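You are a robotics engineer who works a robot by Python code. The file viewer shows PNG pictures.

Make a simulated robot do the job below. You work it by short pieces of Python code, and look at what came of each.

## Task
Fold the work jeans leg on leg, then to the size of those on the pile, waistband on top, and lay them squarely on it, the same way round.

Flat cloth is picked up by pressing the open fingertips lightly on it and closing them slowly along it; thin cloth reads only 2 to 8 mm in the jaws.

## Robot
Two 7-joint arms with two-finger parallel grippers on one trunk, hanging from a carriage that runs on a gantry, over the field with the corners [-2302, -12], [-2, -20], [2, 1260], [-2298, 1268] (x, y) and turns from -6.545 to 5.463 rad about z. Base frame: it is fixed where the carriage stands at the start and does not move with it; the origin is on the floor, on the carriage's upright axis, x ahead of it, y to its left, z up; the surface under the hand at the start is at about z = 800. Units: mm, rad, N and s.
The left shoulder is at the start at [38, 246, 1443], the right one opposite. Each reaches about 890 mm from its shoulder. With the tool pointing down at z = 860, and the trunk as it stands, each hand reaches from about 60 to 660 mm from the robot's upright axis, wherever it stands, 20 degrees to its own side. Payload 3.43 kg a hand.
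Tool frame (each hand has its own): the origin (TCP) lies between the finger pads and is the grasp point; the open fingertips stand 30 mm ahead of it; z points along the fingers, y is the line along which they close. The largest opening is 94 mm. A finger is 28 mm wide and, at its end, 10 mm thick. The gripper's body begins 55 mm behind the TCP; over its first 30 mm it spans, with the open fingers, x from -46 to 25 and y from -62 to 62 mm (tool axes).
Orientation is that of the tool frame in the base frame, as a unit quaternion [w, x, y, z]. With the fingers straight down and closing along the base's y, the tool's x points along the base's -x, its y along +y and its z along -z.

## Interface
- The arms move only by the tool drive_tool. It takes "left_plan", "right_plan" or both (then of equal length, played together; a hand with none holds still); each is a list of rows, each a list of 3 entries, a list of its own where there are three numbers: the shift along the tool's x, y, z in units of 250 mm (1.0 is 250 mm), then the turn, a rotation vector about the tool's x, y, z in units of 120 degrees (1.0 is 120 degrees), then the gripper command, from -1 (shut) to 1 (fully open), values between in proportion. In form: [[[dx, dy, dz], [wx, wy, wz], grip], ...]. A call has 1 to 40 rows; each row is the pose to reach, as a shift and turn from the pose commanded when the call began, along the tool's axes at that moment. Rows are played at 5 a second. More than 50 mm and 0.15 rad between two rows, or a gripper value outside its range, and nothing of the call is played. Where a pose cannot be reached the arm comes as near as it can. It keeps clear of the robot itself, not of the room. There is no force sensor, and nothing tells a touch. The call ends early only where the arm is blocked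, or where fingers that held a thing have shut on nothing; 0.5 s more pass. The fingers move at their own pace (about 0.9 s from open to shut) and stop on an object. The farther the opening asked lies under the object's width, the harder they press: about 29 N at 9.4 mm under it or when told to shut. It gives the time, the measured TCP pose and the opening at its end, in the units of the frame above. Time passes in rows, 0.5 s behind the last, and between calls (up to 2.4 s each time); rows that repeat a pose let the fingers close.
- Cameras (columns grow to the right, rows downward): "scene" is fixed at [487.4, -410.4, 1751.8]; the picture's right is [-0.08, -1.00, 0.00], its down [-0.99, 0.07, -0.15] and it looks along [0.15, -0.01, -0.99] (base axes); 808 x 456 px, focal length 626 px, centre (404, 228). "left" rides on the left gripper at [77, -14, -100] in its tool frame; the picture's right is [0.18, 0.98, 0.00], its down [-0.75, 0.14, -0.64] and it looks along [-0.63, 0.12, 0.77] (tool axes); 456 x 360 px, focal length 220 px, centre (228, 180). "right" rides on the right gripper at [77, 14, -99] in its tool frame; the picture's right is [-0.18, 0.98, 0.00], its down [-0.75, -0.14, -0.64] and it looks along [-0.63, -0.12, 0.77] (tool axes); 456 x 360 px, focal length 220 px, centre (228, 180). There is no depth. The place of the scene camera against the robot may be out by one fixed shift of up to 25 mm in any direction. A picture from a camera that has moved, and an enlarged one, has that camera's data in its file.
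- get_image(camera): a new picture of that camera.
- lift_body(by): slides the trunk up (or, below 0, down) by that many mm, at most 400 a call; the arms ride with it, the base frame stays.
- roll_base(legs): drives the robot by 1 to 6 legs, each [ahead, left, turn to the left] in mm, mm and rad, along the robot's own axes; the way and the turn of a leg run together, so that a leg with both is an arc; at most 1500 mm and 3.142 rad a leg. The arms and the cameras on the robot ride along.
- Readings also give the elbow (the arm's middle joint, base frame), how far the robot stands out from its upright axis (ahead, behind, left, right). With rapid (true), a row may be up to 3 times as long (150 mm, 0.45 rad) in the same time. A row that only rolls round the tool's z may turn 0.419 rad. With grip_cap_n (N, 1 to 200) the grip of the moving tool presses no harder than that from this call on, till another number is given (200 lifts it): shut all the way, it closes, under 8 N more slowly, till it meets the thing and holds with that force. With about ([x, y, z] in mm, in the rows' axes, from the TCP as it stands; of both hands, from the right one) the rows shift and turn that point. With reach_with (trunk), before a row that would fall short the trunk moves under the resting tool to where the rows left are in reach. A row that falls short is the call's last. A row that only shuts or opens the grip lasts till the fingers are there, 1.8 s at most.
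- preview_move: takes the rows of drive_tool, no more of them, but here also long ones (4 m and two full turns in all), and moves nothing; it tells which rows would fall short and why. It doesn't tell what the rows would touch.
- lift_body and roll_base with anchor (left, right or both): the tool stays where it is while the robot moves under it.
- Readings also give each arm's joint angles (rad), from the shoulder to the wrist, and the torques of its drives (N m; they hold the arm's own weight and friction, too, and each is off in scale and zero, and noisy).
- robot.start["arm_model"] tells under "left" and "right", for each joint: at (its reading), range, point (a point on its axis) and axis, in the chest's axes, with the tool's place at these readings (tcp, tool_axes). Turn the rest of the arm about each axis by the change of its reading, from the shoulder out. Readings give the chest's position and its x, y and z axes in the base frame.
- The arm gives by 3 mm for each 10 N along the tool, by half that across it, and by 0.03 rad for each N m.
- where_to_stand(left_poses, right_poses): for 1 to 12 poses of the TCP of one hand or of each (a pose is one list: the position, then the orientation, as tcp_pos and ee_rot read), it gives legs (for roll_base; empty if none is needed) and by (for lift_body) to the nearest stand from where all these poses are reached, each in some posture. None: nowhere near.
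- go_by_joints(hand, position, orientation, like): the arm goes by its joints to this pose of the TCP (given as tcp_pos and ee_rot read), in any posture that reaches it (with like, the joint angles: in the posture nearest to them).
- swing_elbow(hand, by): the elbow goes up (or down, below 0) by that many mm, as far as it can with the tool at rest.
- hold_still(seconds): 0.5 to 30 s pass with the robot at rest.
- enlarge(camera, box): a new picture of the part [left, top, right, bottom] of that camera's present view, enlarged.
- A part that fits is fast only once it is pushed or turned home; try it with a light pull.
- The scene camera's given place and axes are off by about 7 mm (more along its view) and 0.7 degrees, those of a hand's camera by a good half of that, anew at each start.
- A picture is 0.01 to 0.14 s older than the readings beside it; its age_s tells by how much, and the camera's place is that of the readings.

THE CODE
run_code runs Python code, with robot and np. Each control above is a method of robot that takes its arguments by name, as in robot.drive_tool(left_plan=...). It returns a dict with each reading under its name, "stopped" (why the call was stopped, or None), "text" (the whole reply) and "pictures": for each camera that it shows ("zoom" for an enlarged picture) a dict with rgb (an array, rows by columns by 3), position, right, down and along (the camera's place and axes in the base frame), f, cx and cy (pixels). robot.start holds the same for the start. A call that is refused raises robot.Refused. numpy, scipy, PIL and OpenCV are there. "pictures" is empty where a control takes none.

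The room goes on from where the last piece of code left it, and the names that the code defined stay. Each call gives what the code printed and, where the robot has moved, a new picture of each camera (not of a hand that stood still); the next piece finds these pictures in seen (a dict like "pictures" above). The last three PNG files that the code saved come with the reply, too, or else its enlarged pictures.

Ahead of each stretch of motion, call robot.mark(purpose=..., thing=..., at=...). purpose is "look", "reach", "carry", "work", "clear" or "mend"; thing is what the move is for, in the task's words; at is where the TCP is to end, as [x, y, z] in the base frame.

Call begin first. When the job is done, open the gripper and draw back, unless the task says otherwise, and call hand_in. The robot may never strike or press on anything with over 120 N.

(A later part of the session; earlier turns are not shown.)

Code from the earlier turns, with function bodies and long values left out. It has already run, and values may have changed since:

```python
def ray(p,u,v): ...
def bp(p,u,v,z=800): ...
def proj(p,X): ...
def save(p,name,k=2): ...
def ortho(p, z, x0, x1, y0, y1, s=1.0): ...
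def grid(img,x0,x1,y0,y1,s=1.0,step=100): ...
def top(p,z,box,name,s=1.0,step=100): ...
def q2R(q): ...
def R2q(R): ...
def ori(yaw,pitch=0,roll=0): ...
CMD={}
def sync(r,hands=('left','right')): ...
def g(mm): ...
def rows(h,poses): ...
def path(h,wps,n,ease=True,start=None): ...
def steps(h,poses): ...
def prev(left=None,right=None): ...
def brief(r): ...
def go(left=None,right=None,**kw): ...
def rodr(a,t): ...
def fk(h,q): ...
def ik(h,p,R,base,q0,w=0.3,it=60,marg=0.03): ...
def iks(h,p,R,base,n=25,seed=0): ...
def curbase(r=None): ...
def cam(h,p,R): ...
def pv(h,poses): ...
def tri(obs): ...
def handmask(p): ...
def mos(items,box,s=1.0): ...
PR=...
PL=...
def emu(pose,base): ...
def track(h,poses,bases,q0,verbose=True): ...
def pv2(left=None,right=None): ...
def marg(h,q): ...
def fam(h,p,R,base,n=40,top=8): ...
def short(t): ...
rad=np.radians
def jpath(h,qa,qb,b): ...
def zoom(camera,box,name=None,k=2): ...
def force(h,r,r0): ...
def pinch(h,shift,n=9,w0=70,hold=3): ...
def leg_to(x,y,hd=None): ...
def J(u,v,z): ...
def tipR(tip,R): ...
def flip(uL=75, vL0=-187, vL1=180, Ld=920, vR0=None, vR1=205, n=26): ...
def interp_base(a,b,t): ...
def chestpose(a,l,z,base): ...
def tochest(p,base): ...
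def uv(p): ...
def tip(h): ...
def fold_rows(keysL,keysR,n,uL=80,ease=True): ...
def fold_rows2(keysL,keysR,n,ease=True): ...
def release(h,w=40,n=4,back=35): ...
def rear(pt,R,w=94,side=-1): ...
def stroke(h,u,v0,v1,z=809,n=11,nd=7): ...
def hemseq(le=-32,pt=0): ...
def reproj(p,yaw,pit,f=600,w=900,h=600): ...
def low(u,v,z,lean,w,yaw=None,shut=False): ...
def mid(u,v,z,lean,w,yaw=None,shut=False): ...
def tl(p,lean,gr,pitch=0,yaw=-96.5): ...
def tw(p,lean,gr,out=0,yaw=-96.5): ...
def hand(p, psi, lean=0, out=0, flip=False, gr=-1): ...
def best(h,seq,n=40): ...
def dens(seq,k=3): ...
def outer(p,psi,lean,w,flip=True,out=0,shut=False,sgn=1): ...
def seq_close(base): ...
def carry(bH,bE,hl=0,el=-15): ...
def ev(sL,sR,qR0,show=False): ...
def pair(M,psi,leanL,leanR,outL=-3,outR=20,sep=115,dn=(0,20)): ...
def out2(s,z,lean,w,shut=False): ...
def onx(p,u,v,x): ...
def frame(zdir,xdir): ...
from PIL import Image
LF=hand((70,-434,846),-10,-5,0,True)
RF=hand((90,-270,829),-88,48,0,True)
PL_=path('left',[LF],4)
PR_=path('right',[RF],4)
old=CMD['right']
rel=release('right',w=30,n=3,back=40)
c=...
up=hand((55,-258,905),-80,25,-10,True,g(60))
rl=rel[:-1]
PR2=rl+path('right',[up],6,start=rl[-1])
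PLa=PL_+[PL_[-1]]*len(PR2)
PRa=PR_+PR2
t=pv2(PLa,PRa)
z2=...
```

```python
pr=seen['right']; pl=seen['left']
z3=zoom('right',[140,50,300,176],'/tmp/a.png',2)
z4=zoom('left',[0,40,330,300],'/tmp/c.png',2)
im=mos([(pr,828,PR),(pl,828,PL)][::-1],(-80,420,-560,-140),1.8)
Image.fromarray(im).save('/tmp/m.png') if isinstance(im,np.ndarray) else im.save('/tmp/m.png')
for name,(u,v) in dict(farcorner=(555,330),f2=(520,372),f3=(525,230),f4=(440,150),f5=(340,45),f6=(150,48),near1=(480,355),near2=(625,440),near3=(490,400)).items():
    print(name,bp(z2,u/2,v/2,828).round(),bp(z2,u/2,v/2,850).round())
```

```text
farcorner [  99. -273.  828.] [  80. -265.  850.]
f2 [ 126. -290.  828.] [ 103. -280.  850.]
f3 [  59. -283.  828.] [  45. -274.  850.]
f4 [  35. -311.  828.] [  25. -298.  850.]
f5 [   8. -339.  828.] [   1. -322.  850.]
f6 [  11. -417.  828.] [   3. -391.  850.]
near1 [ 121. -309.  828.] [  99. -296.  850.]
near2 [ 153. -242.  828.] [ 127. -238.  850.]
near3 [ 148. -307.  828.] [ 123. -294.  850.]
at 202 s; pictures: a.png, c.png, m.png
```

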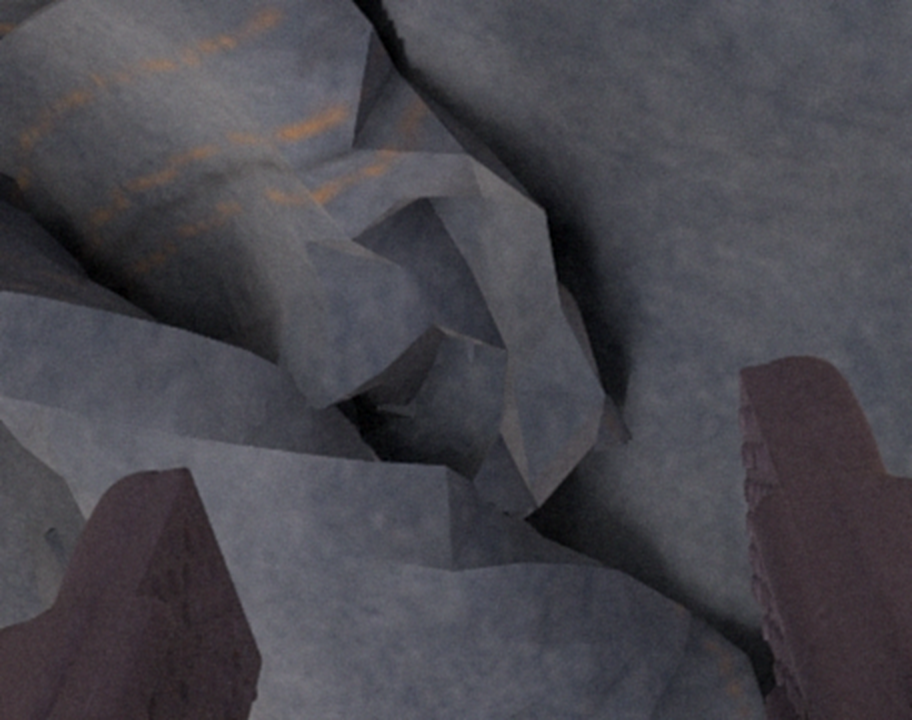

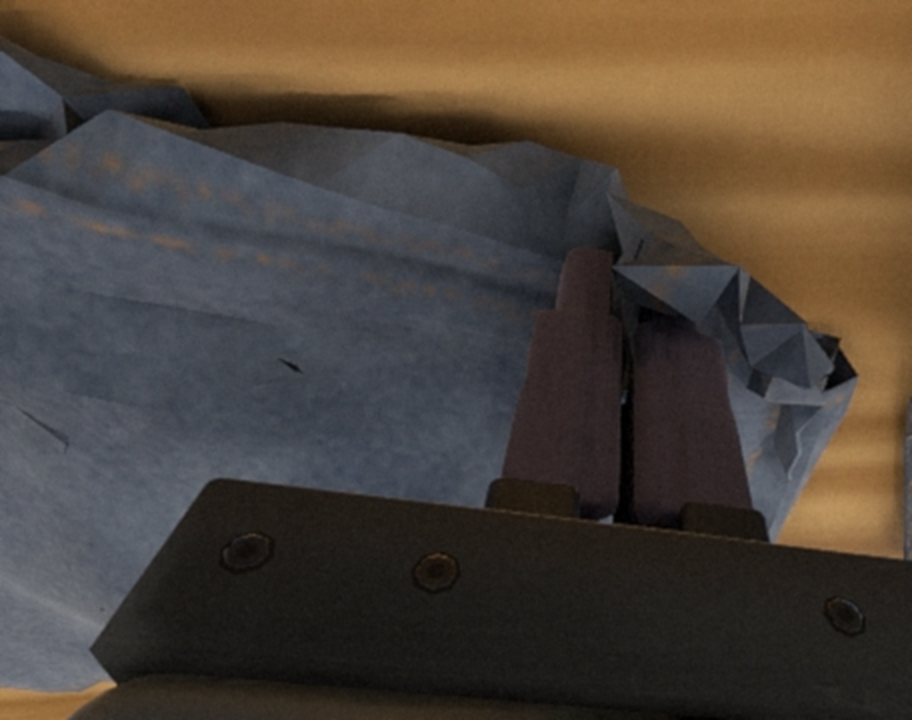

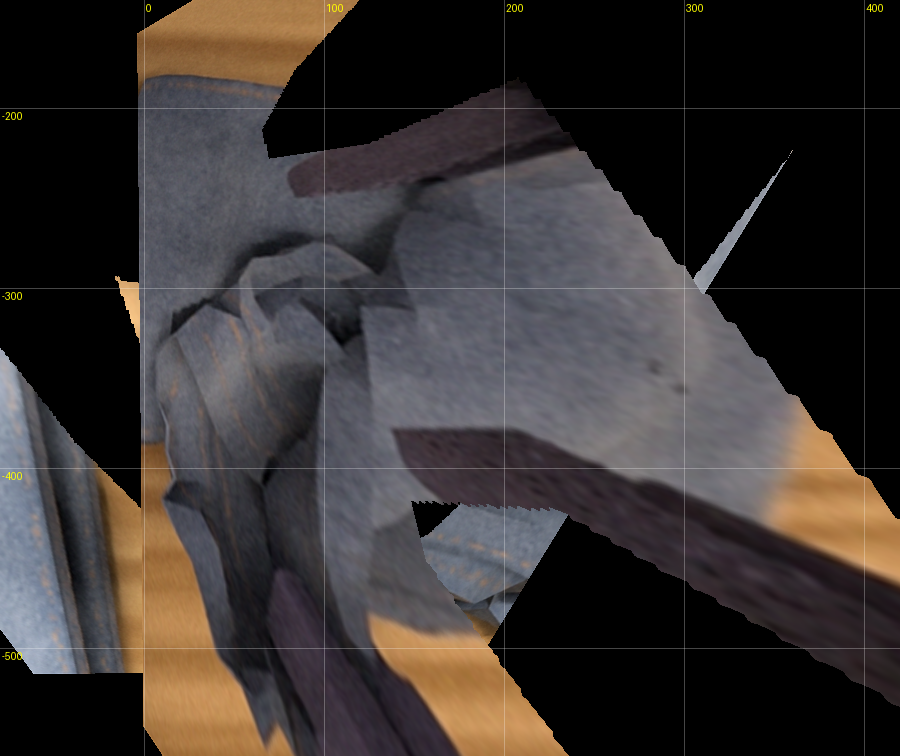

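```python
a=np.array([np.cos(rad(-10)),np.sin(rad(-10)),0])
p0=np.array([72,-443,805.])
PL_=path('left',[hand(p0,-10,0,0,True)],4)
for i in range(1,7):
    w=7+(68-7)*i/6
    PL_.append(hand(p0-a*(w-7)/2,-10,0,0,True,g(w)))
pe=p0-a*30.5
PL_.append(PL_[-1])
upL=hand((75,-450,960),-10,0,12,True,g(68))
PL_+=path('left',[hand(pe+[-8,0,35],-10,0,0,True,g(68)),upL],8,start=PL_[-1])
print(steps('left',PL_)); t=pv2(PL_); print(short(t))
c=cam('left',upL[0],upL[1])
for X in [(28,-254,825),(150,-245,830),(0,-450,810),(345,-500,815),(200,-400,825)]: print(X,proj(c,X).round())
print(upL[1].apply([0,0,1]).round(2), c['position'].round())
```

```text
(np.float64(25.2), 0.042)
OK
(28, -254, 825) [252. 231.]
(150, -245, 830) [178. 239.]
(0, -450, 810) [281. 107.]
(345, -500, 815) [-20.  61.]
(200, -400, 825) [128. 148.]
[-0.04 -0.2  -0.98] [  81. -500. 1103.]
at 202 s; pictures: scene
```

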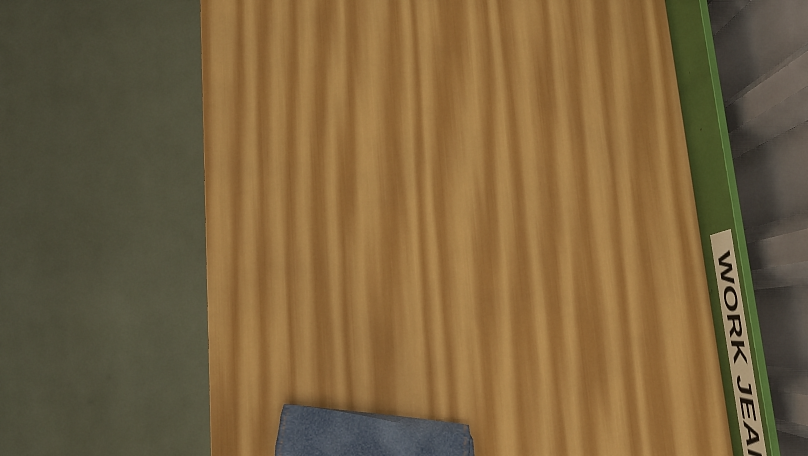

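```python
upL=hand((80,-445,950),-10,0,-3,True,g(68))
PL_=PL_[:11]; PL_+=path('left',[hand(pe+[-8,0,35],-10,0,0,True,g(68)),upL],8,start=PL_[-1])
t=pv2(PL_); print(short(t))
if short(t)=='OK':
    robot.mark(purpose='clear',thing='work jeans (waistband centre)',at=[float(v) for v in upL[0]])
    r=go(PL_)
    pr=robot.get_image(camera='right')['pictures']['right']; pl=robot.get_image(camera='left')['pictures']['left']
    z1=zoom('left',[60,20,380,272],'/tmp/a.png',2)
    z2=zoom('right',[40,0,380,268],'/tmp/b.png',2)
```

```text
OK
t 206.3 stopped None base [1.9, 85.0, -1.609] chest [-1.0, 81.9, 1359.9]
left [80.7, -448.0, 983.1] cmd [  79.7 -446.5  980. ] dang 0.005 w 67.9 elbow [296.0, -303.0, 1351.0] 
   q [1.58, 0.276, -1.958, 1.354, -1.222, 0.131, -0.614] 
   tq [19.48, -0.41, 8.09, -2.11, -0.13, 0.18, -0.16]
right [48.6, -246.1, 931.3] cmd [  48.1 -246.3  931.8] dang 0.004 w 59.9 elbow [-216.0, 26.0, 1022.0] 
   q [0.031, -0.014, -1.134, 1.913, 1.414, -1.34, -2.061] 
   tq [7.2, -7.8, -0.22, 9.05, -0.3, 0.32, -0.05]
EXTRA ["left joints allow a turn about the tool's z of: [2.618, -3.665]"]
at 206 s; pictures: scene, left, a.png, b.png
```

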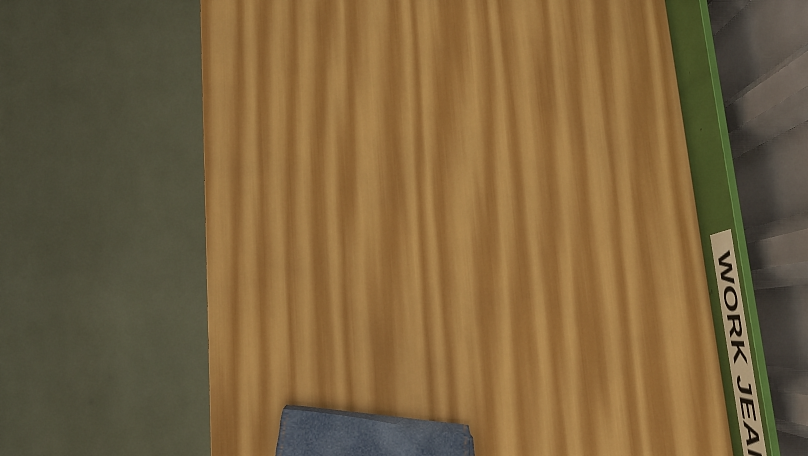

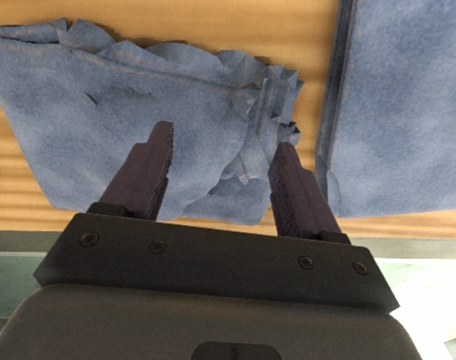

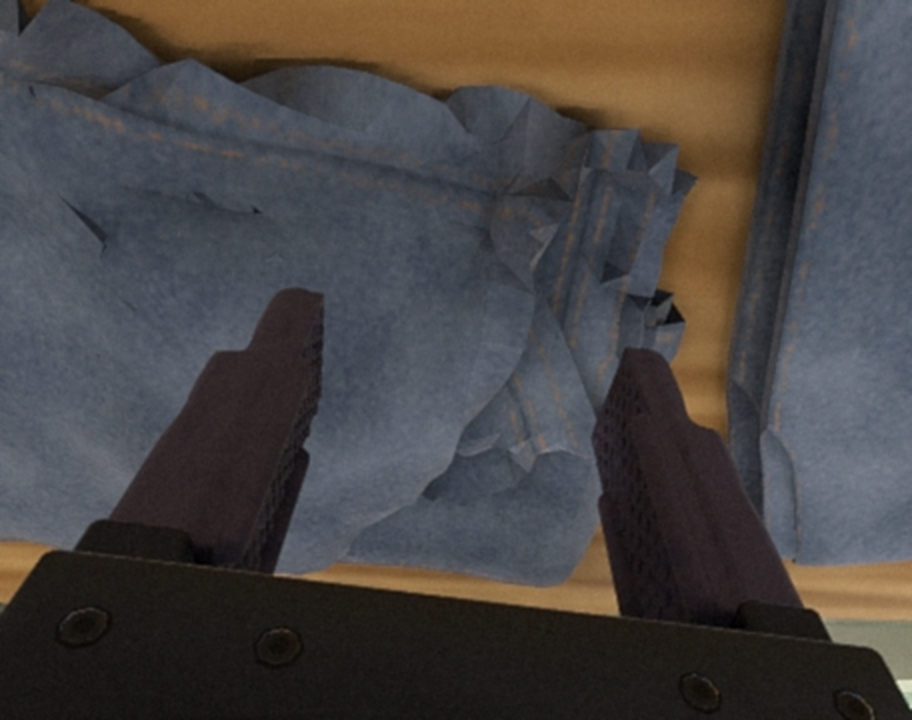

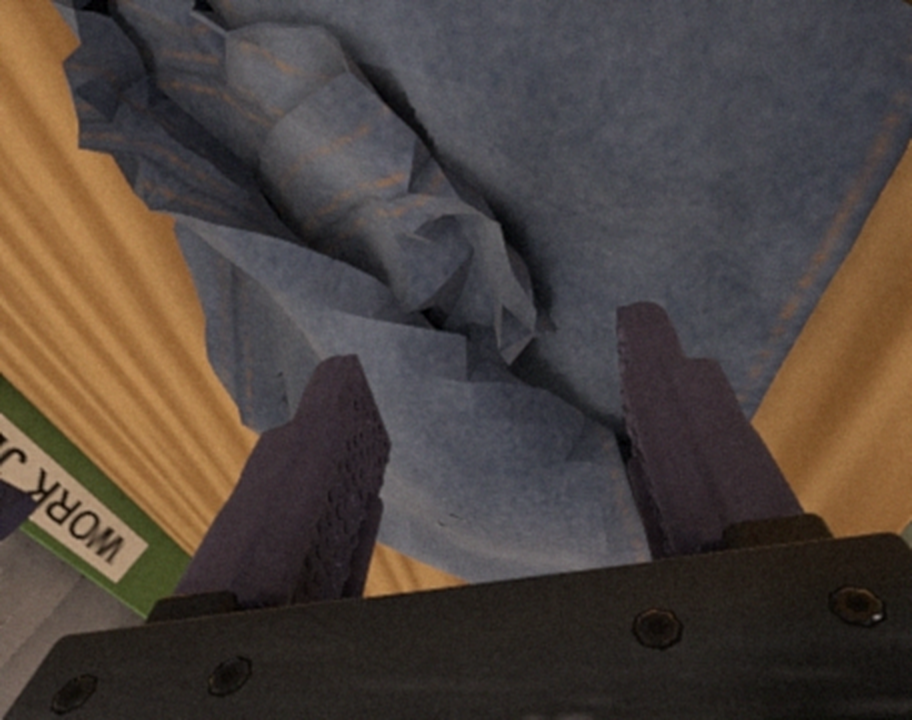

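```python
zA=zoom('left',[170,50,330,176+0],'/tmp/a.png',2)
zB=zoom('left',[170,120,330,246],'/tmp/b.png',2)
im=mos([(pl,822,PL),(z1,822,None)],(-80,420,-560,-140),2.0)
Image.fromarray(im).save('/tmp/m.png') if isinstance(im,np.ndarray) else im.save('/tmp/m.png')
```

```text
at 206 s; pictures: a.png, b.png, m.png
```

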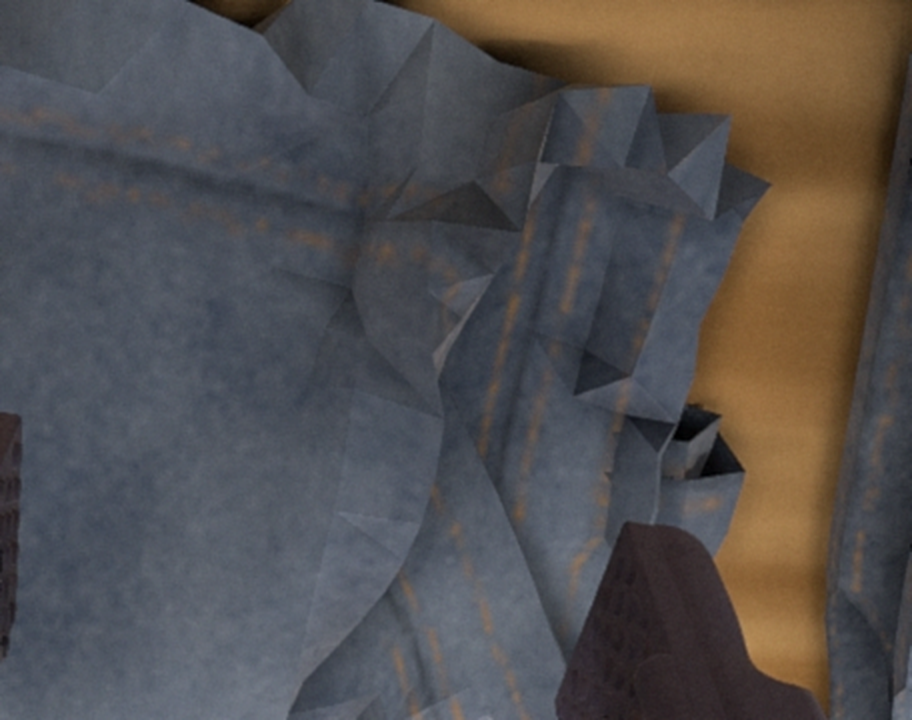

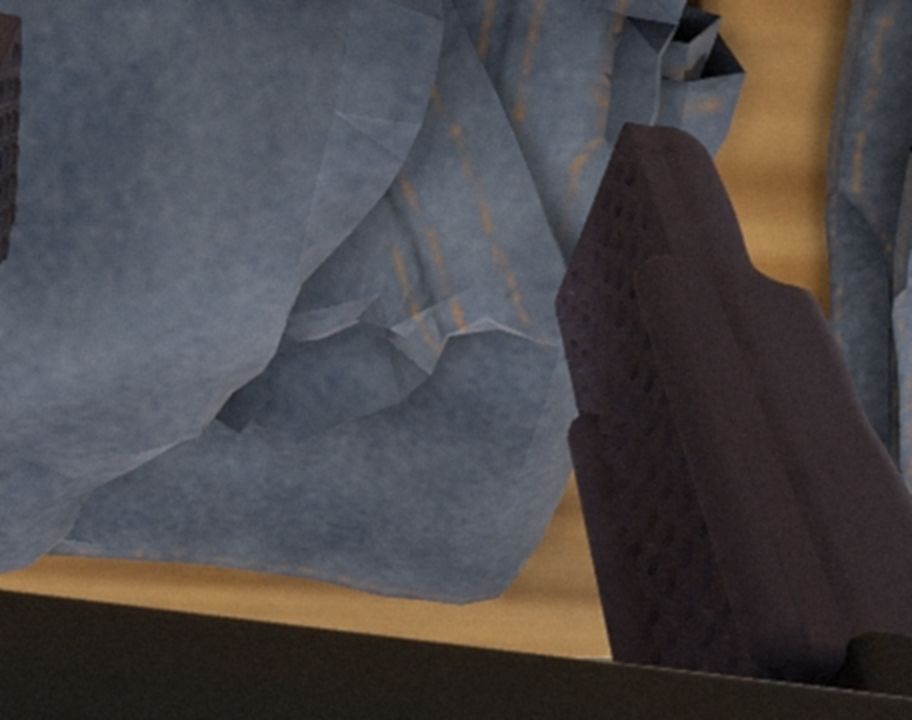

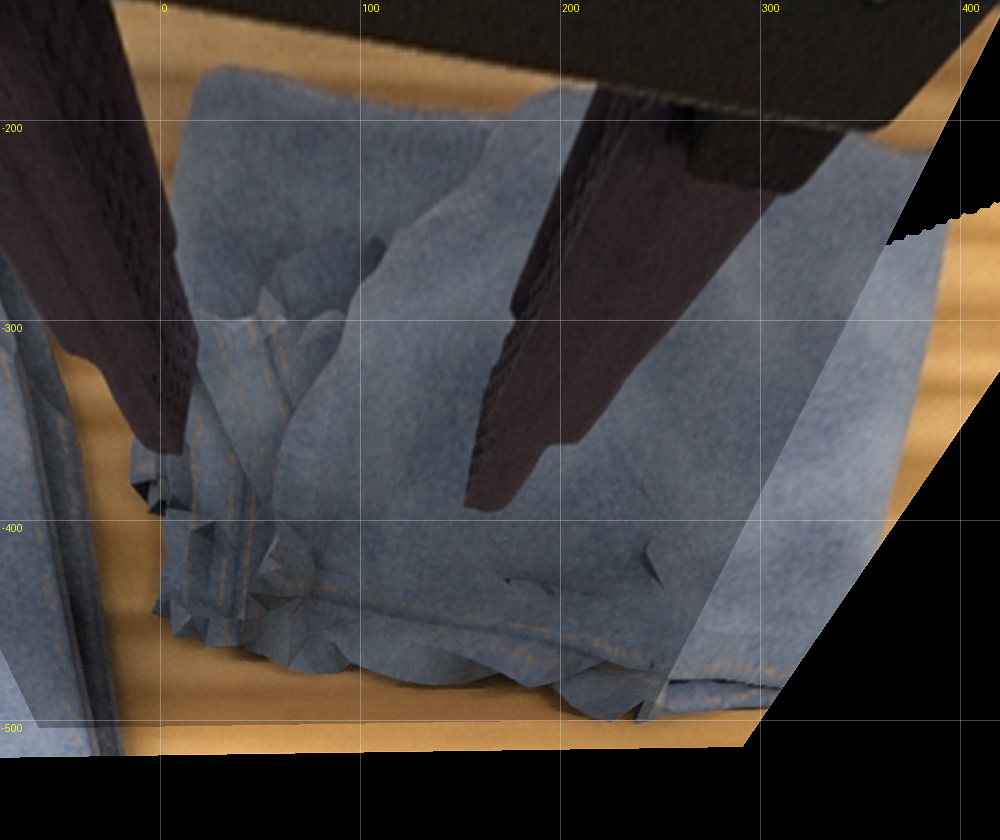

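```python
zR=zoom('right',[170,70,310,180],'/tmp/a.png',2)
zL=zoom('left',[150,150,270,245],'/tmp/b.png',2)
print(pr['position'],pl['position'])
for nm,(u,v) in dict(c1=(465,335),end=(615,430),mid=(515,372),ridge=(310,312),r0=(178,218),loop=(510,362),loop2=(500,225),wb=(335,35)).items():
    print(nm,[ (bp(z2,u/2,v/2,z).round().tolist(), (proj(zL,bp(z2,u/2,v/2,z))*2).round().tolist()) for z in (825,840,855)])
```

```text
[ -49.7 -207.6 1000.1] [  81.7 -531.5 1079.2]
c1 [([114.0, -315.0, 825.0], [426.0, 159.0]), ([100.0, -306.0, 840.0], [493.0, 244.0]), ([86.0, -297.0, 855.0], [563.0, 333.0])]
end [([152.0, -247.0, 825.0], [275.0, 385.0]), ([135.0, -243.0, 840.0], [344.0, 447.0]), ([117.0, -240.0, 855.0], [417.0, 511.0])]
mid [([129.0, -293.0, 825.0], [357.0, 238.0]), ([114.0, -286.0, 840.0], [427.0, 315.0]), ([99.0, -279.0, 855.0], [498.0, 394.0])]
ridge [([119.0, -399.0, 825.0], [369.0, -226.0]), ([104.0, -383.0, 840.0], [454.0, -91.0]), ([90.0, -366.0, 855.0], [539.0, 44.0])]
r0 [([78.0, -454.0, 825.0], [621.0, -576.0]), ([67.0, -433.0, 840.0], [693.0, -387.0]), ([56.0, -412.0, 855.0], [763.0, -204.0])]
loop [([124.0, -295.0, 825.0], [382.0, 231.0]), ([109.0, -288.0, 840.0], [450.0, 309.0]), ([94.0, -280.0, 855.0], [520.0, 389.0])]
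loop2 [([60.0, -293.0, 825.0], [686.0, 244.0]), ([51.0, -286.0, 840.0], [732.0, 320.0]), ([42.0, -278.0, 855.0], [780.0, 399.0])]
wb [([7.0, -341.0, 825.0], [982.0, 64.0]), ([2.0, -330.0, 840.0], [1011.0, 161.0]), ([-3.0, -318.0, 855.0], [1040.0, 261.0])]
at 206 s; pictures: a.png, b.png
```

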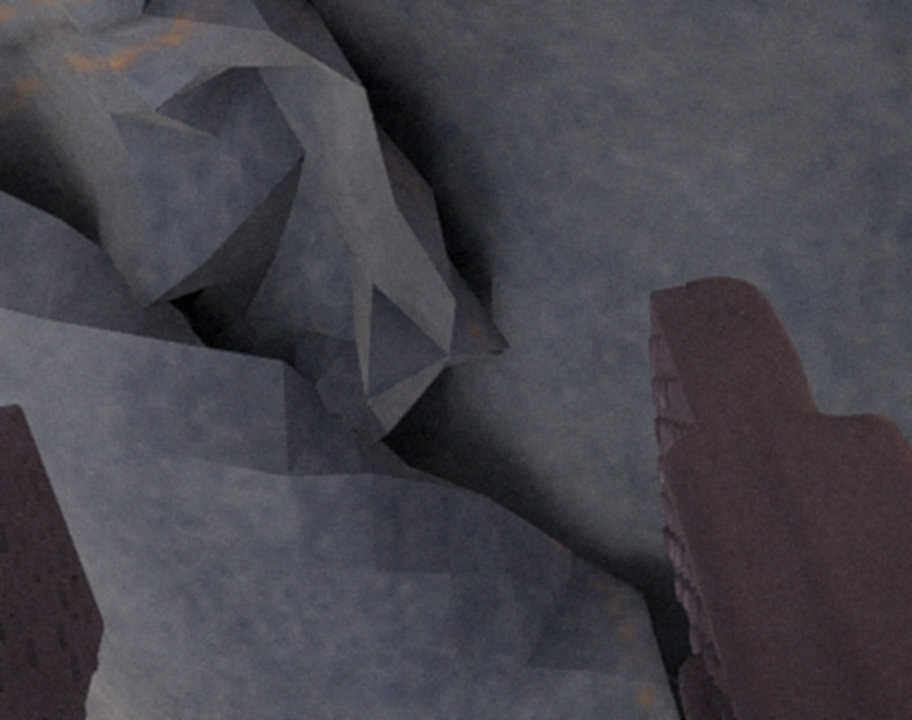

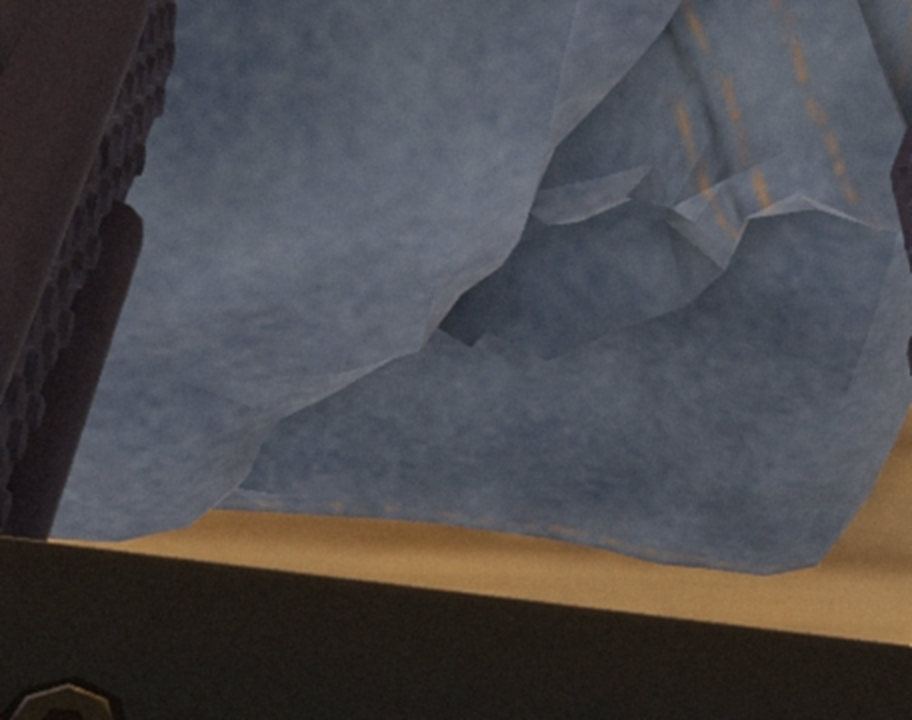

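```python
PS=-30
pA=hand((170,-283,875),PS,0,0,True,g(62)); pB=hand((172,-280,821),PS,0,0,True,g(62))
P1=path('left',[hand((140,-340,925),-22,0,0,True,g(64)),pA,pB],12)
old=CMD['left']; CMD['left']=list(pB); P2=pinch('left',(0,0,0),n=8,w0=62,hold=2); CMD['left']=old
pU=hand((205,-325,935),PS,-15,0,True)
P3=path('left',[hand((178,-288,865),PS,-4,0,True),pU],9,start=P2[-1])
print(steps('left',P1+P2+P3)); t=pv2(P1+P2+P3); print(short(t))
if short(t)=='OK':
    robot.mark(purpose='mend',thing='work jeans (rolled-under corner of the waistband)',at=[float(v) for v in pB[0]])
    r=go(P1+P2)
    z2=zoom('right',[80,0,380,237],'/tmp/b.png',2)
```

```text
(np.float64(30.6), 0.047)
OK
t 217.0 stopped None base [1.9, 85.0, -1.609] chest [-0.9, 81.5, 1360.3]
left [173.0, -284.1, 854.8] cmd [ 172. -280.  851.] dang 0.007 w 6.8 elbow [404.0, -258.0, 1289.0] 
   q [1.388, 0.602, -2.169, 1.869, -0.923, -0.346, -0.857] 
   tq [11.94, 0.53, 6.22, 1.81, 0.11, 0.62, -0.05]
right [48.8, -246.8, 931.5] cmd [  48.1 -246.3  931.8] dang 0.005 w 59.9 elbow [-216.0, 27.0, 1022.0] 
   q [0.028, -0.014, -1.133, 1.913, 1.408, -1.339, -2.059] 
   tq [6.7, -8.05, 0.27, 9.3, -0.4, 0.36, 0.0]
EXTRA ["left joints allow a turn about the tool's z of: [2.269, -4.014]"]
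at 217 s; pictures: scene, left, b.png
```

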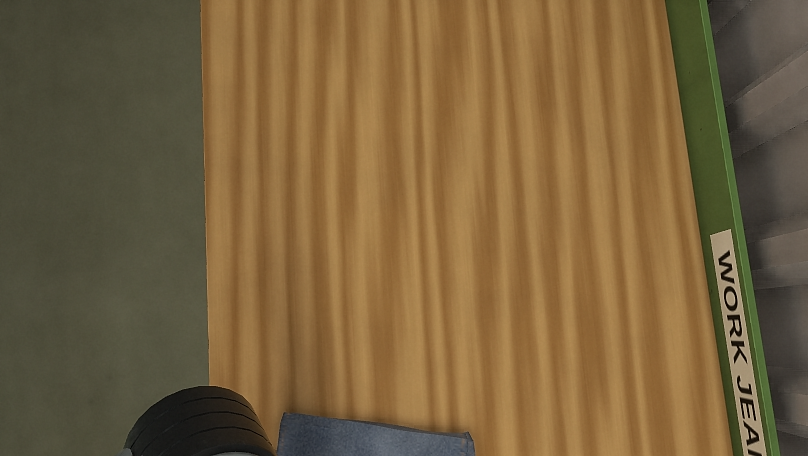

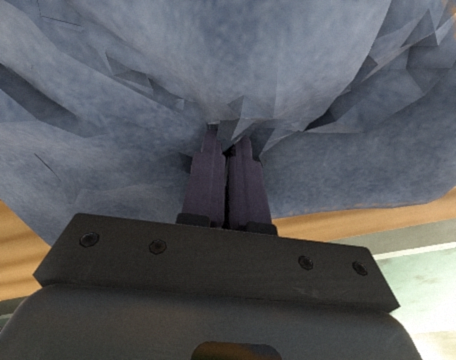

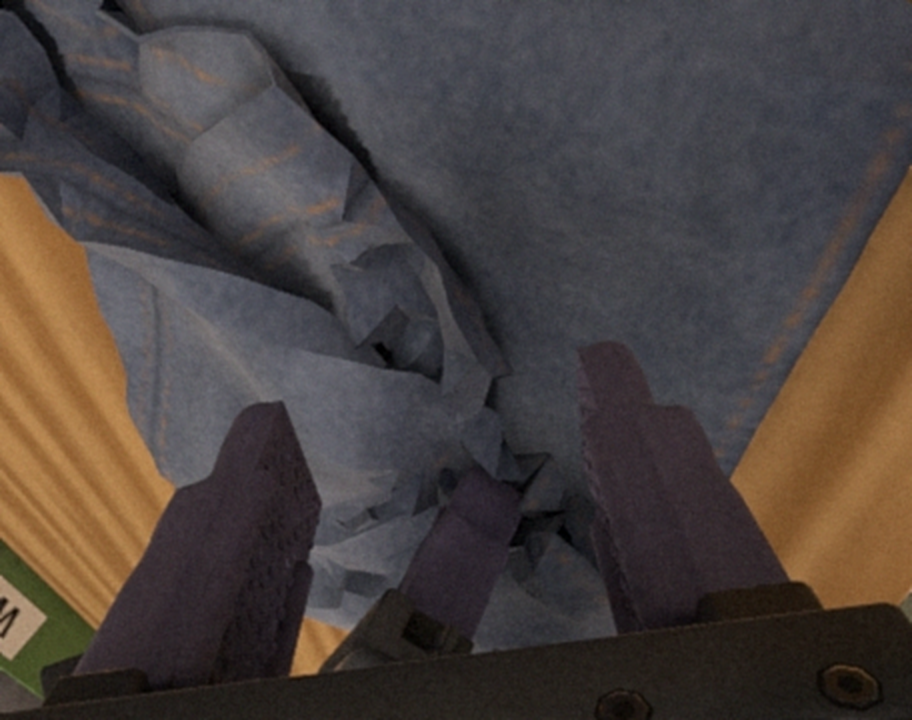

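```python
pU=hand((198,-312,900),PS,-12,0,True)
P3=path('left',[hand((182,-290,855),PS,-4,0,True),pU],7)
t=pv2(P3); print(short(t))
if short(t)=='OK':
    robot.mark(purpose='mend',thing='work jeans (rolled-under corner of the waistband)',at=[float(v) for v in pU[0]])
    r=go(P3)
    z2=zoom('right',[80,0,380,237],'/tmp/b.png',2)
```

```text
OK
t 218.9 stopped None base [2.0, 85.0, -1.609] chest [-1.0, 82.0, 1360.3]
left [203.2, -316.1, 931.9] cmd [ 203.4 -315.1  929.3] dang 0.006 w 5.0 elbow [467.0, -222.0, 1336.0] 
   q [1.536, 0.833, -2.089, 1.911, -0.946, -0.019, -1.038] 
   tq [14.81, 0.65, 8.16, 0.29, 0.07, 0.27, 0.06]
right [48.6, -246.1, 931.3] cmd [  48.1 -246.3  931.8] dang 0.004 w 59.9 elbow [-216.0, 27.0, 1022.0] 
   q [0.028, -0.014, -1.133, 1.913, 1.408, -1.339, -2.059] 
   tq [7.13, -8.04, -0.11, 9.18, -0.32, 0.29, -0.04]
EXTRA ["left joints allow a turn about the tool's z of: [2.094, -4.189]"]
at 219 s; pictures: scene, left, b.png
```

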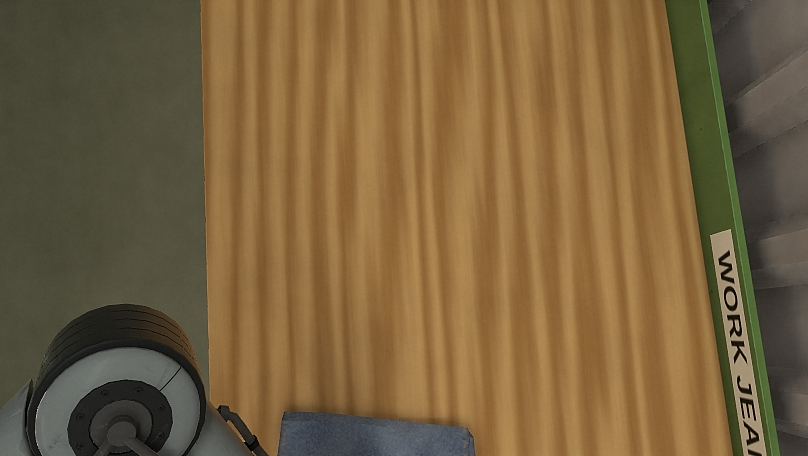

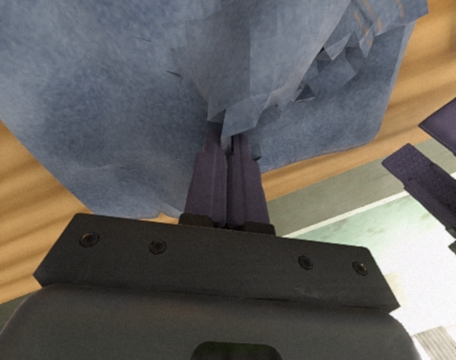

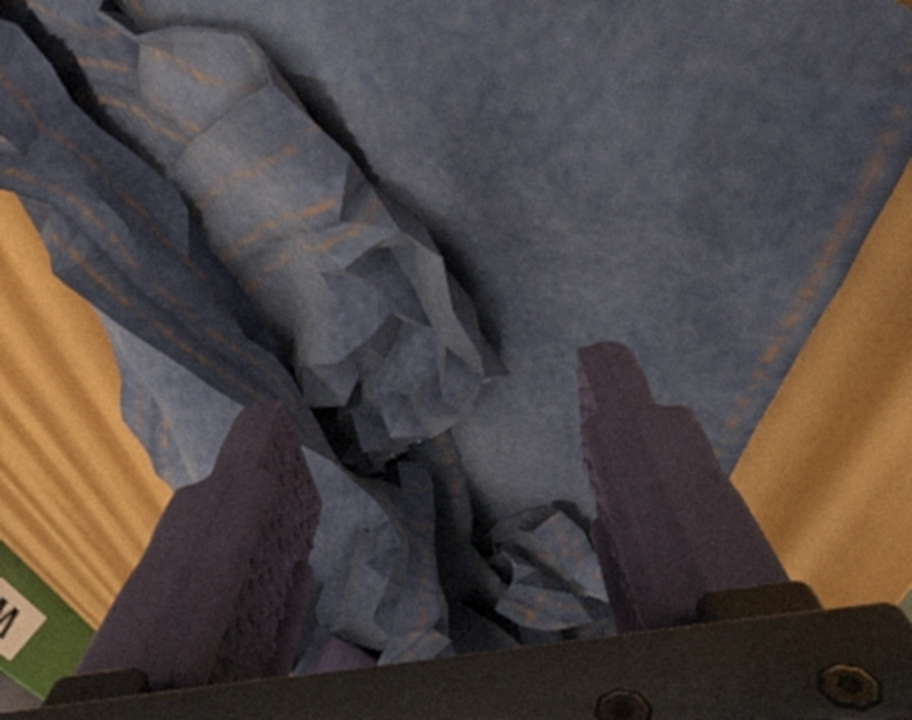

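```python
zR=zoom('right',[150,110,300,228],'/tmp/a.png',2)
zL=zoom('left',[200,0,420,174],'/tmp/b.png',2)
pr=robot.get_image(camera='right')['pictures']['right']; pl=robot.get_image(camera='left')['pictures']['left']
print((proj(zR,tip('left'))*2).round())
for nm,(u,v) in dict(c=(380,470),c2=(320,415),s=(440,440),cr=(530,510),cr2=(550,610)).items():
    print(nm,[bp(z2,u/2,v/2,z).round().tolist() for z in (820,835,850,870)])
```

```text
[311. 638.]
c [[177.0, -342.0, 820.0], [158.0, -330.0, 835.0], [139.0, -319.0, 850.0], [114.0, -304.0, 870.0]]
c2 [[149.0, -366.0, 820.0], [132.0, -353.0, 835.0], [116.0, -340.0, 850.0], [94.0, -322.0, 870.0]]
s [[148.0, -307.0, 820.0], [131.0, -299.0, 835.0], [115.0, -291.0, 850.0], [93.0, -279.0, 870.0]]
cr [[179.0, -267.0, 820.0], [160.0, -262.0, 835.0], [141.0, -257.0, 850.0], [115.0, -251.0, 870.0]]
cr2 [[258.0, -256.0, 820.0], [232.0, -252.0, 835.0], [207.0, -248.0, 850.0], [172.0, -243.0, 870.0]]
at 219 s; pictures: a.png, b.png
```

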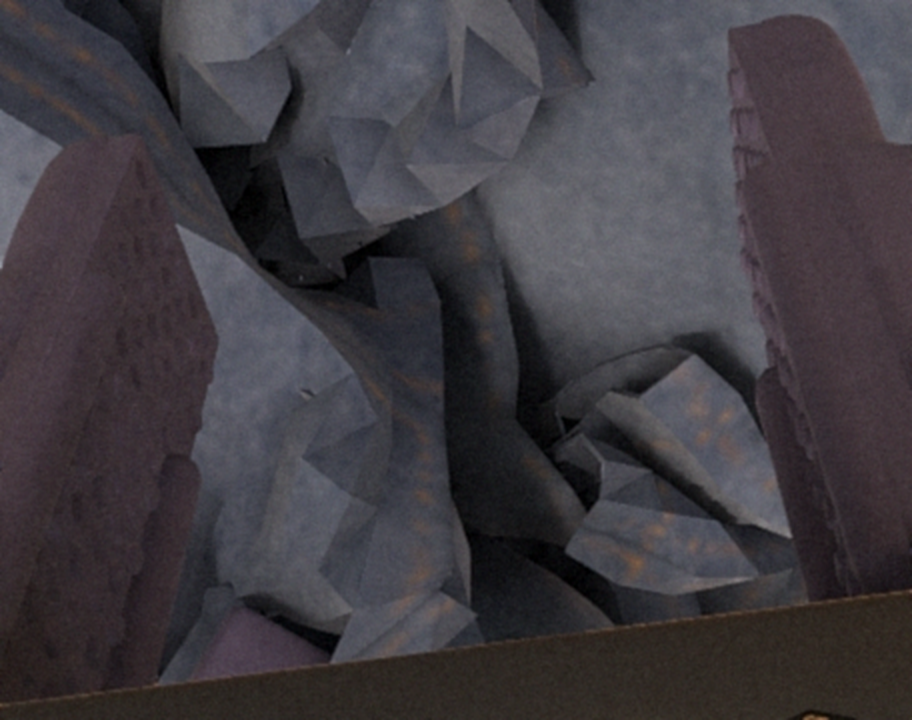

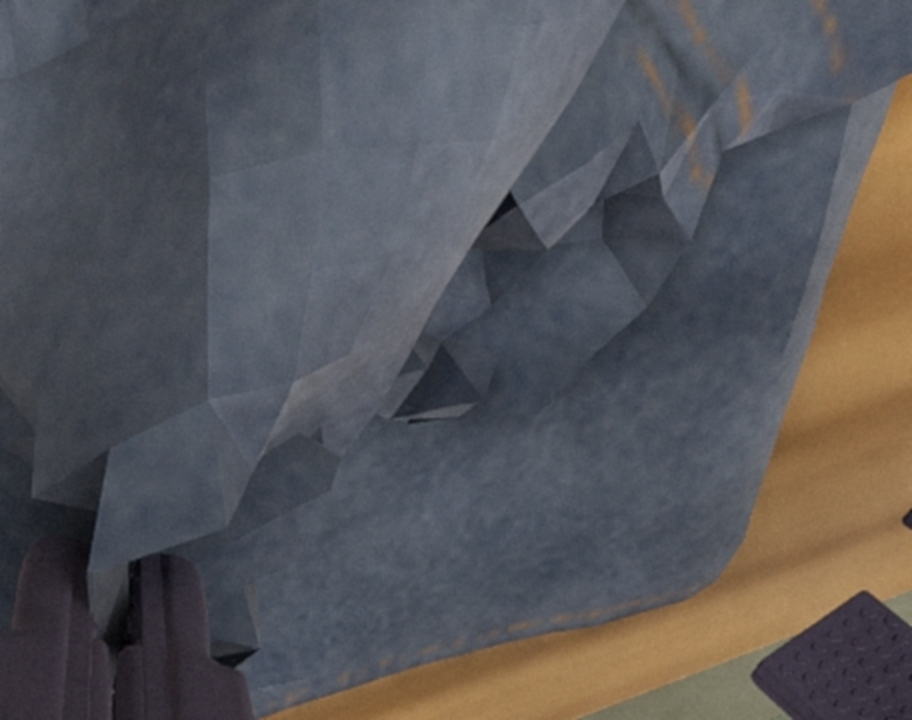

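```python
zR2=zoom('right',[110,0,270,126],'/tmp/a.png',2)
zL2=zoom('left',[290,0,440,118],'/tmp/b.png',2)
for nm,(u,v) in dict(tipseam=(505,372),yoke=(335,207),yoke2=(385,213),line1=(300,150),top=(265,75),top2=(240,35)).items():
    print(nm,[ (bp(z2,u/2,v/2,z).round().tolist(), (proj(zL2,bp(z2,u/2,v/2,z))*2).round().tolist()) for z in (815,830,845)])
```

```text
tipseam [([109.0, -279.0, 815.0], [55.0, 572.0]), ([97.0, -273.0, 830.0], [172.0, 606.0]), ([84.0, -267.0, 845.0], [297.0, 643.0])]
yoke [([55.0, -336.0, 815.0], [383.0, 39.0]), ([46.0, -326.0, 830.0], [506.0, 111.0]), ([38.0, -315.0, 845.0], [634.0, 187.0])]
yoke2 [([55.0, -318.0, 815.0], [375.0, 186.0]), ([46.0, -309.0, 830.0], [490.0, 246.0]), ([38.0, -300.0, 845.0], [613.0, 309.0])]
line1 [([38.0, -344.0, 815.0], [508.0, -86.0]), ([31.0, -333.0, 830.0], [627.0, -3.0]), ([24.0, -322.0, 845.0], [751.0, 83.0])]
top [([18.0, -350.0, 815.0], [661.0, -205.0]), ([12.0, -338.0, 830.0], [773.0, -113.0]), ([7.0, -327.0, 845.0], [891.0, -17.0])]
top2 [([8.0, -354.0, 815.0], [741.0, -287.0]), ([4.0, -343.0, 830.0], [851.0, -188.0]), ([-1.0, -331.0, 845.0], [966.0, -84.0])]
at 219 s; pictures: a.png, b.png
```

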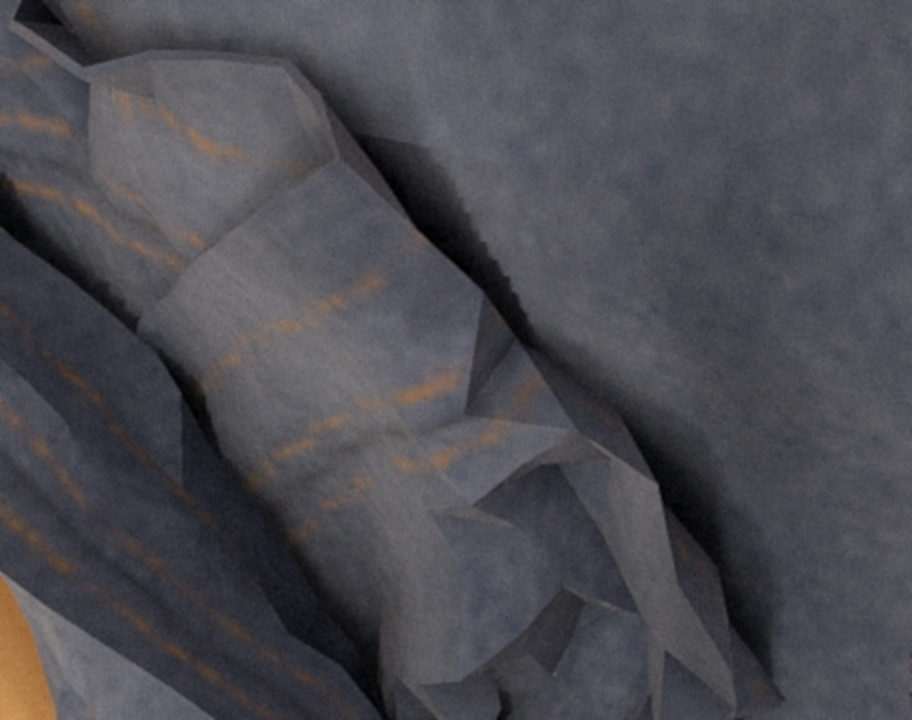

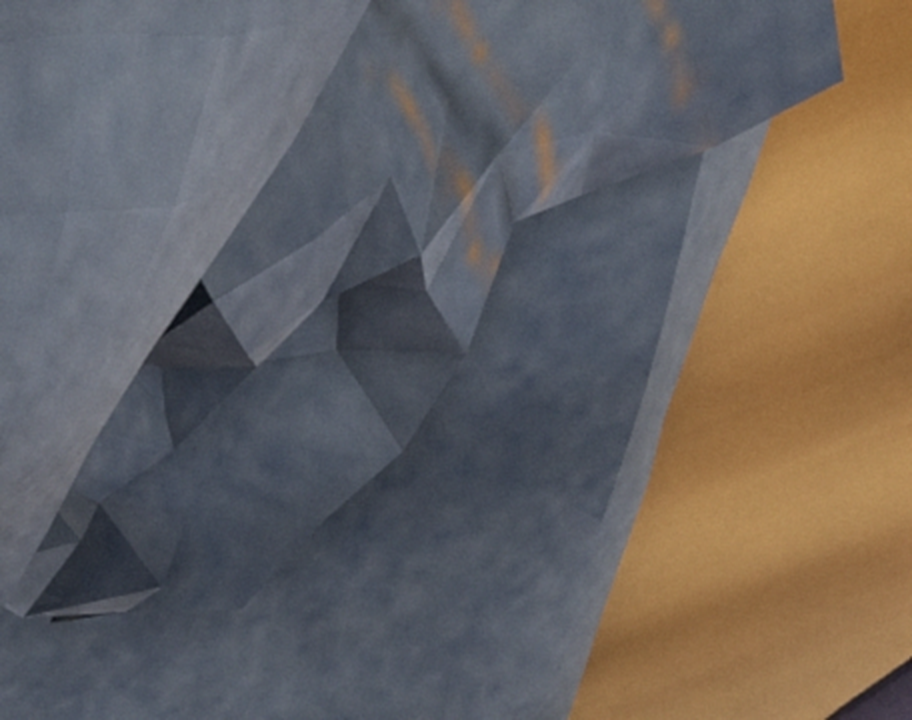

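```python
for psi,lean,out in [(-78,12,-8),(-78,18,-12),(-75,20,-15),(-85,15,0)]:
    A=outer((36,-290,850),psi,lean,44,True,out,False,-1)
    B=outer((37,-294,821),psi,lean,44,True,out,False,-1)
    P1=path('right',[A,B],7)
    P2=[outer((37+1.5*i/6,-294-6*i/6,821),psi,lean,44*(1-i/6),True,out,False,-1) for i in range(1,7)]; P2+=[P2[-1]]*2
    C=hand((38,-256,830),psi,lean+8,out,True)
    P3=path('right',[hand((38,-280,834),psi,lean+4,out,True),C],6,start=P2[-1])
    print(psi,lean,out,steps('right',P1+P2+P3),short(pv2(right=P1+P2+P3)), (B[0]+B[1].apply([0,22,30])).round(),(B[0]+B[1].apply([0,-22,30])).round())
```

```text
-78 12 -8 (np.float64(19.6), 0.059) OK [  37. -294.  821.] [  45. -336.  830.]
-78 18 -12 (np.float64(19.1), 0.035) OK [  37. -294.  821.] [  43. -336.  834.]
-75 20 -15 (np.float64(19.1), 0.041) OK [  37. -294.  821.] [  44. -335.  836.]
-85 15 0 (np.float64(18.8), 0.064) OK [  37. -294.  821.] [  41. -336.  832.]
at 219 s; pictures: scene
```

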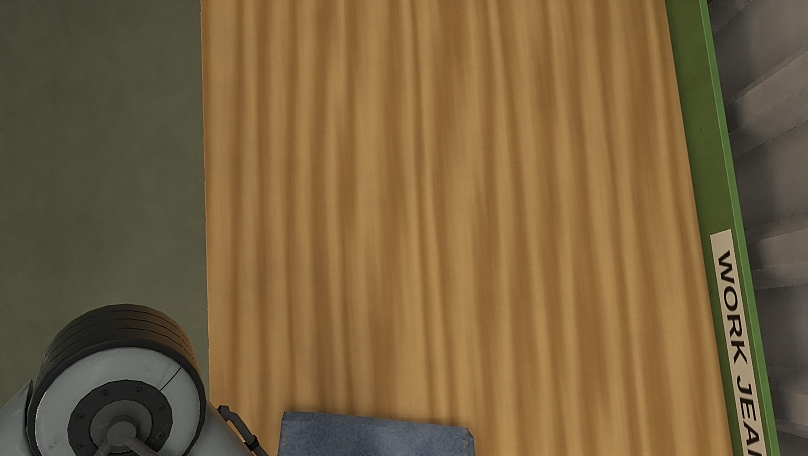

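```python
psi,lean,out=-78,7,-6
A=outer((36,-288,852),psi,lean,46,True,out,False,-1)
B=outer((37,-293,821),psi,lean,46,True,out,False,-1)
P1=path('right',[A,B],7)
P2=[outer((37+1.5*i/6,-293-8*i/6,821),psi,lean,46*(1-i/6),True,out,False,-1) for i in range(1,7)]; P2+=[P2[-1]]*2
C=hand((38,-256,830),psi,lean+12,out-4,True)
P3=path('right',[hand((38,-280,834),psi,lean+6,out-2,True),C],6,start=P2[-1])
t=pv2(right=P1+P2+P3); print(short(t))
if short(t)=='OK':
    robot.mark(purpose='mend',thing='work jeans (lower corner of the waistband)',at=[float(v) for v in P2[-1][0]])
    r=go(right=P1+P2)
    zL2=zoom('left',[270,0,456,147],'/tmp/b.png',2)
```

```text
OK
t 222.9 stopped None base [1.9, 85.0, -1.609] chest [-1.0, 81.6, 1359.9]
left [203.8, -316.7, 931.6] cmd [ 203.4 -315.1  929.3] dang 0.006 w 5.0 elbow [467.0, -222.0, 1336.0] 
   q [1.536, 0.834, -2.091, 1.911, -0.946, -0.019, -1.038] 
   tq [14.38, 0.4, 8.27, -0.03, 0.22, 0.27, -0.07]
right [35.0, -298.9, 850.5] cmd [  34.7 -298.1  850.6] dang 0.002 w 3.4 elbow [-191.0, 11.0, 1027.0] 
   q [0.042, -0.112, -0.749, 1.59, 0.531, -1.532, -1.592] 
   tq [8.04, -7.8, -0.59, 9.12, -0.06, -0.38, 0.01]
EXTRA ["right joints allow a turn about the tool's z of: [0.698, -4.538]"]
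at 223 s; pictures: scene, right, b.png
```

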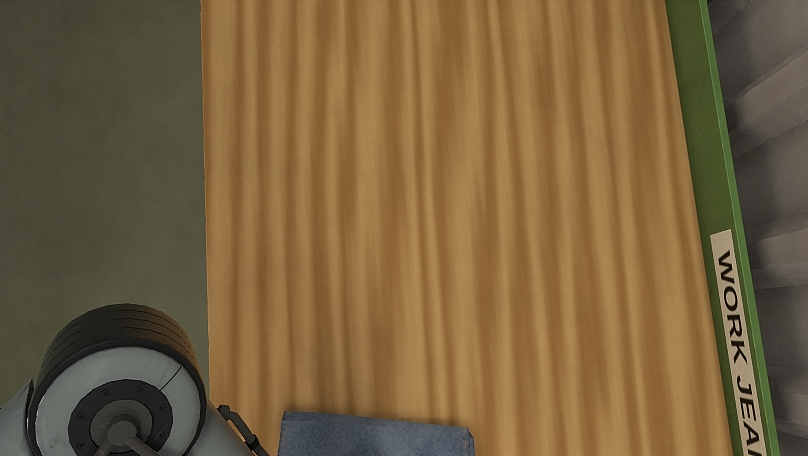

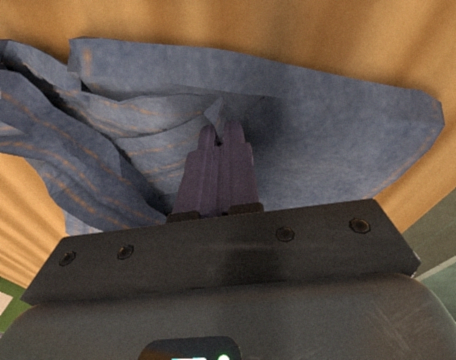

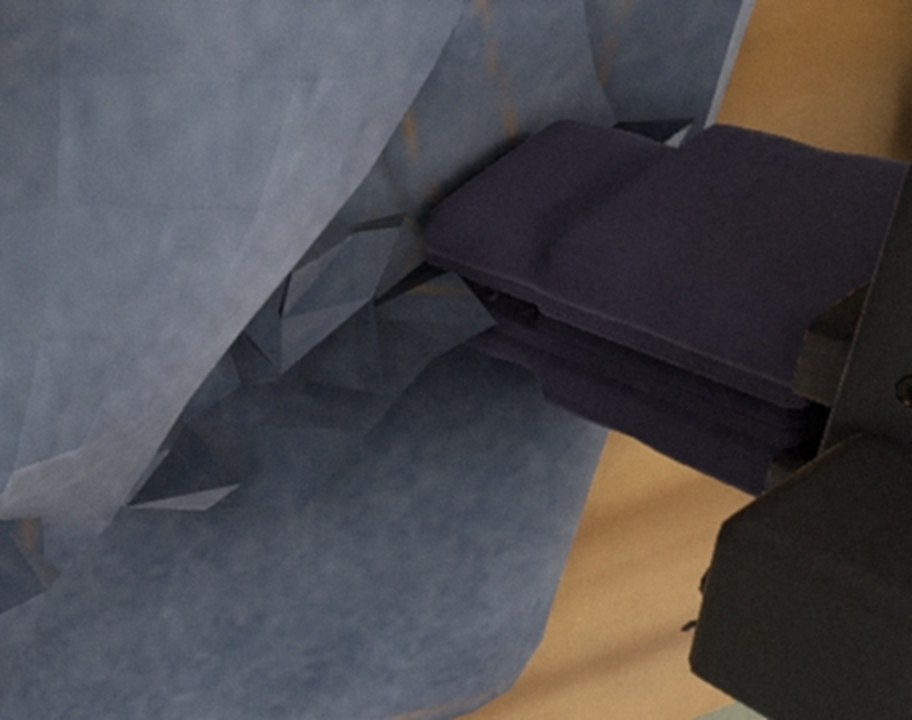

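```python
C=hand((36,-258,829),psi,lean+14,out-4,True)
P3=path('right',[hand((37,-282,836),psi,lean+7,out-2,True),C],6)
t=pv2(right=P3); print(short(t))
if short(t)=='OK':
    robot.mark(purpose='mend',thing='work jeans (lower corner of the waistband)',at=[float(v) for v in C[0]])
    r=go(right=P3)
    zL2=zoom('left',[240,0,456,170],'/tmp/b.png',2)
    zR2=zoom('right',[0,20,300,257],'/tmp/a.png',2)
```

```text
OK
t 224.5 stopped None base [1.9, 85.0, -1.609] chest [-1.1, 81.6, 1359.9]
left [203.8, -316.6, 931.7] cmd [ 203.4 -315.1  929.3] dang 0.006 w 5.0 elbow [467.0, -222.0, 1336.0] 
   q [1.536, 0.834, -2.091, 1.911, -0.946, -0.019, -1.038] 
   tq [14.55, -0.29, 8.47, 0.63, 0.25, 0.3, -0.06]
right [29.2, -249.2, 856.7] cmd [  29.  -248.5  856.6] dang 0.003 w 3.4 elbow [-232.0, 91.0, 1022.0] 
   q [-0.183, 0.023, -0.822, 1.841, 0.55, -1.244, -1.55] 
   tq [3.87, -6.2, -0.97, 9.57, -0.19, -0.08, -0.03]
EXTRA ["right joints allow a turn about the tool's z of: [0.524, -4.712]"]
at 225 s; pictures: scene, right, b.png, a.png
```

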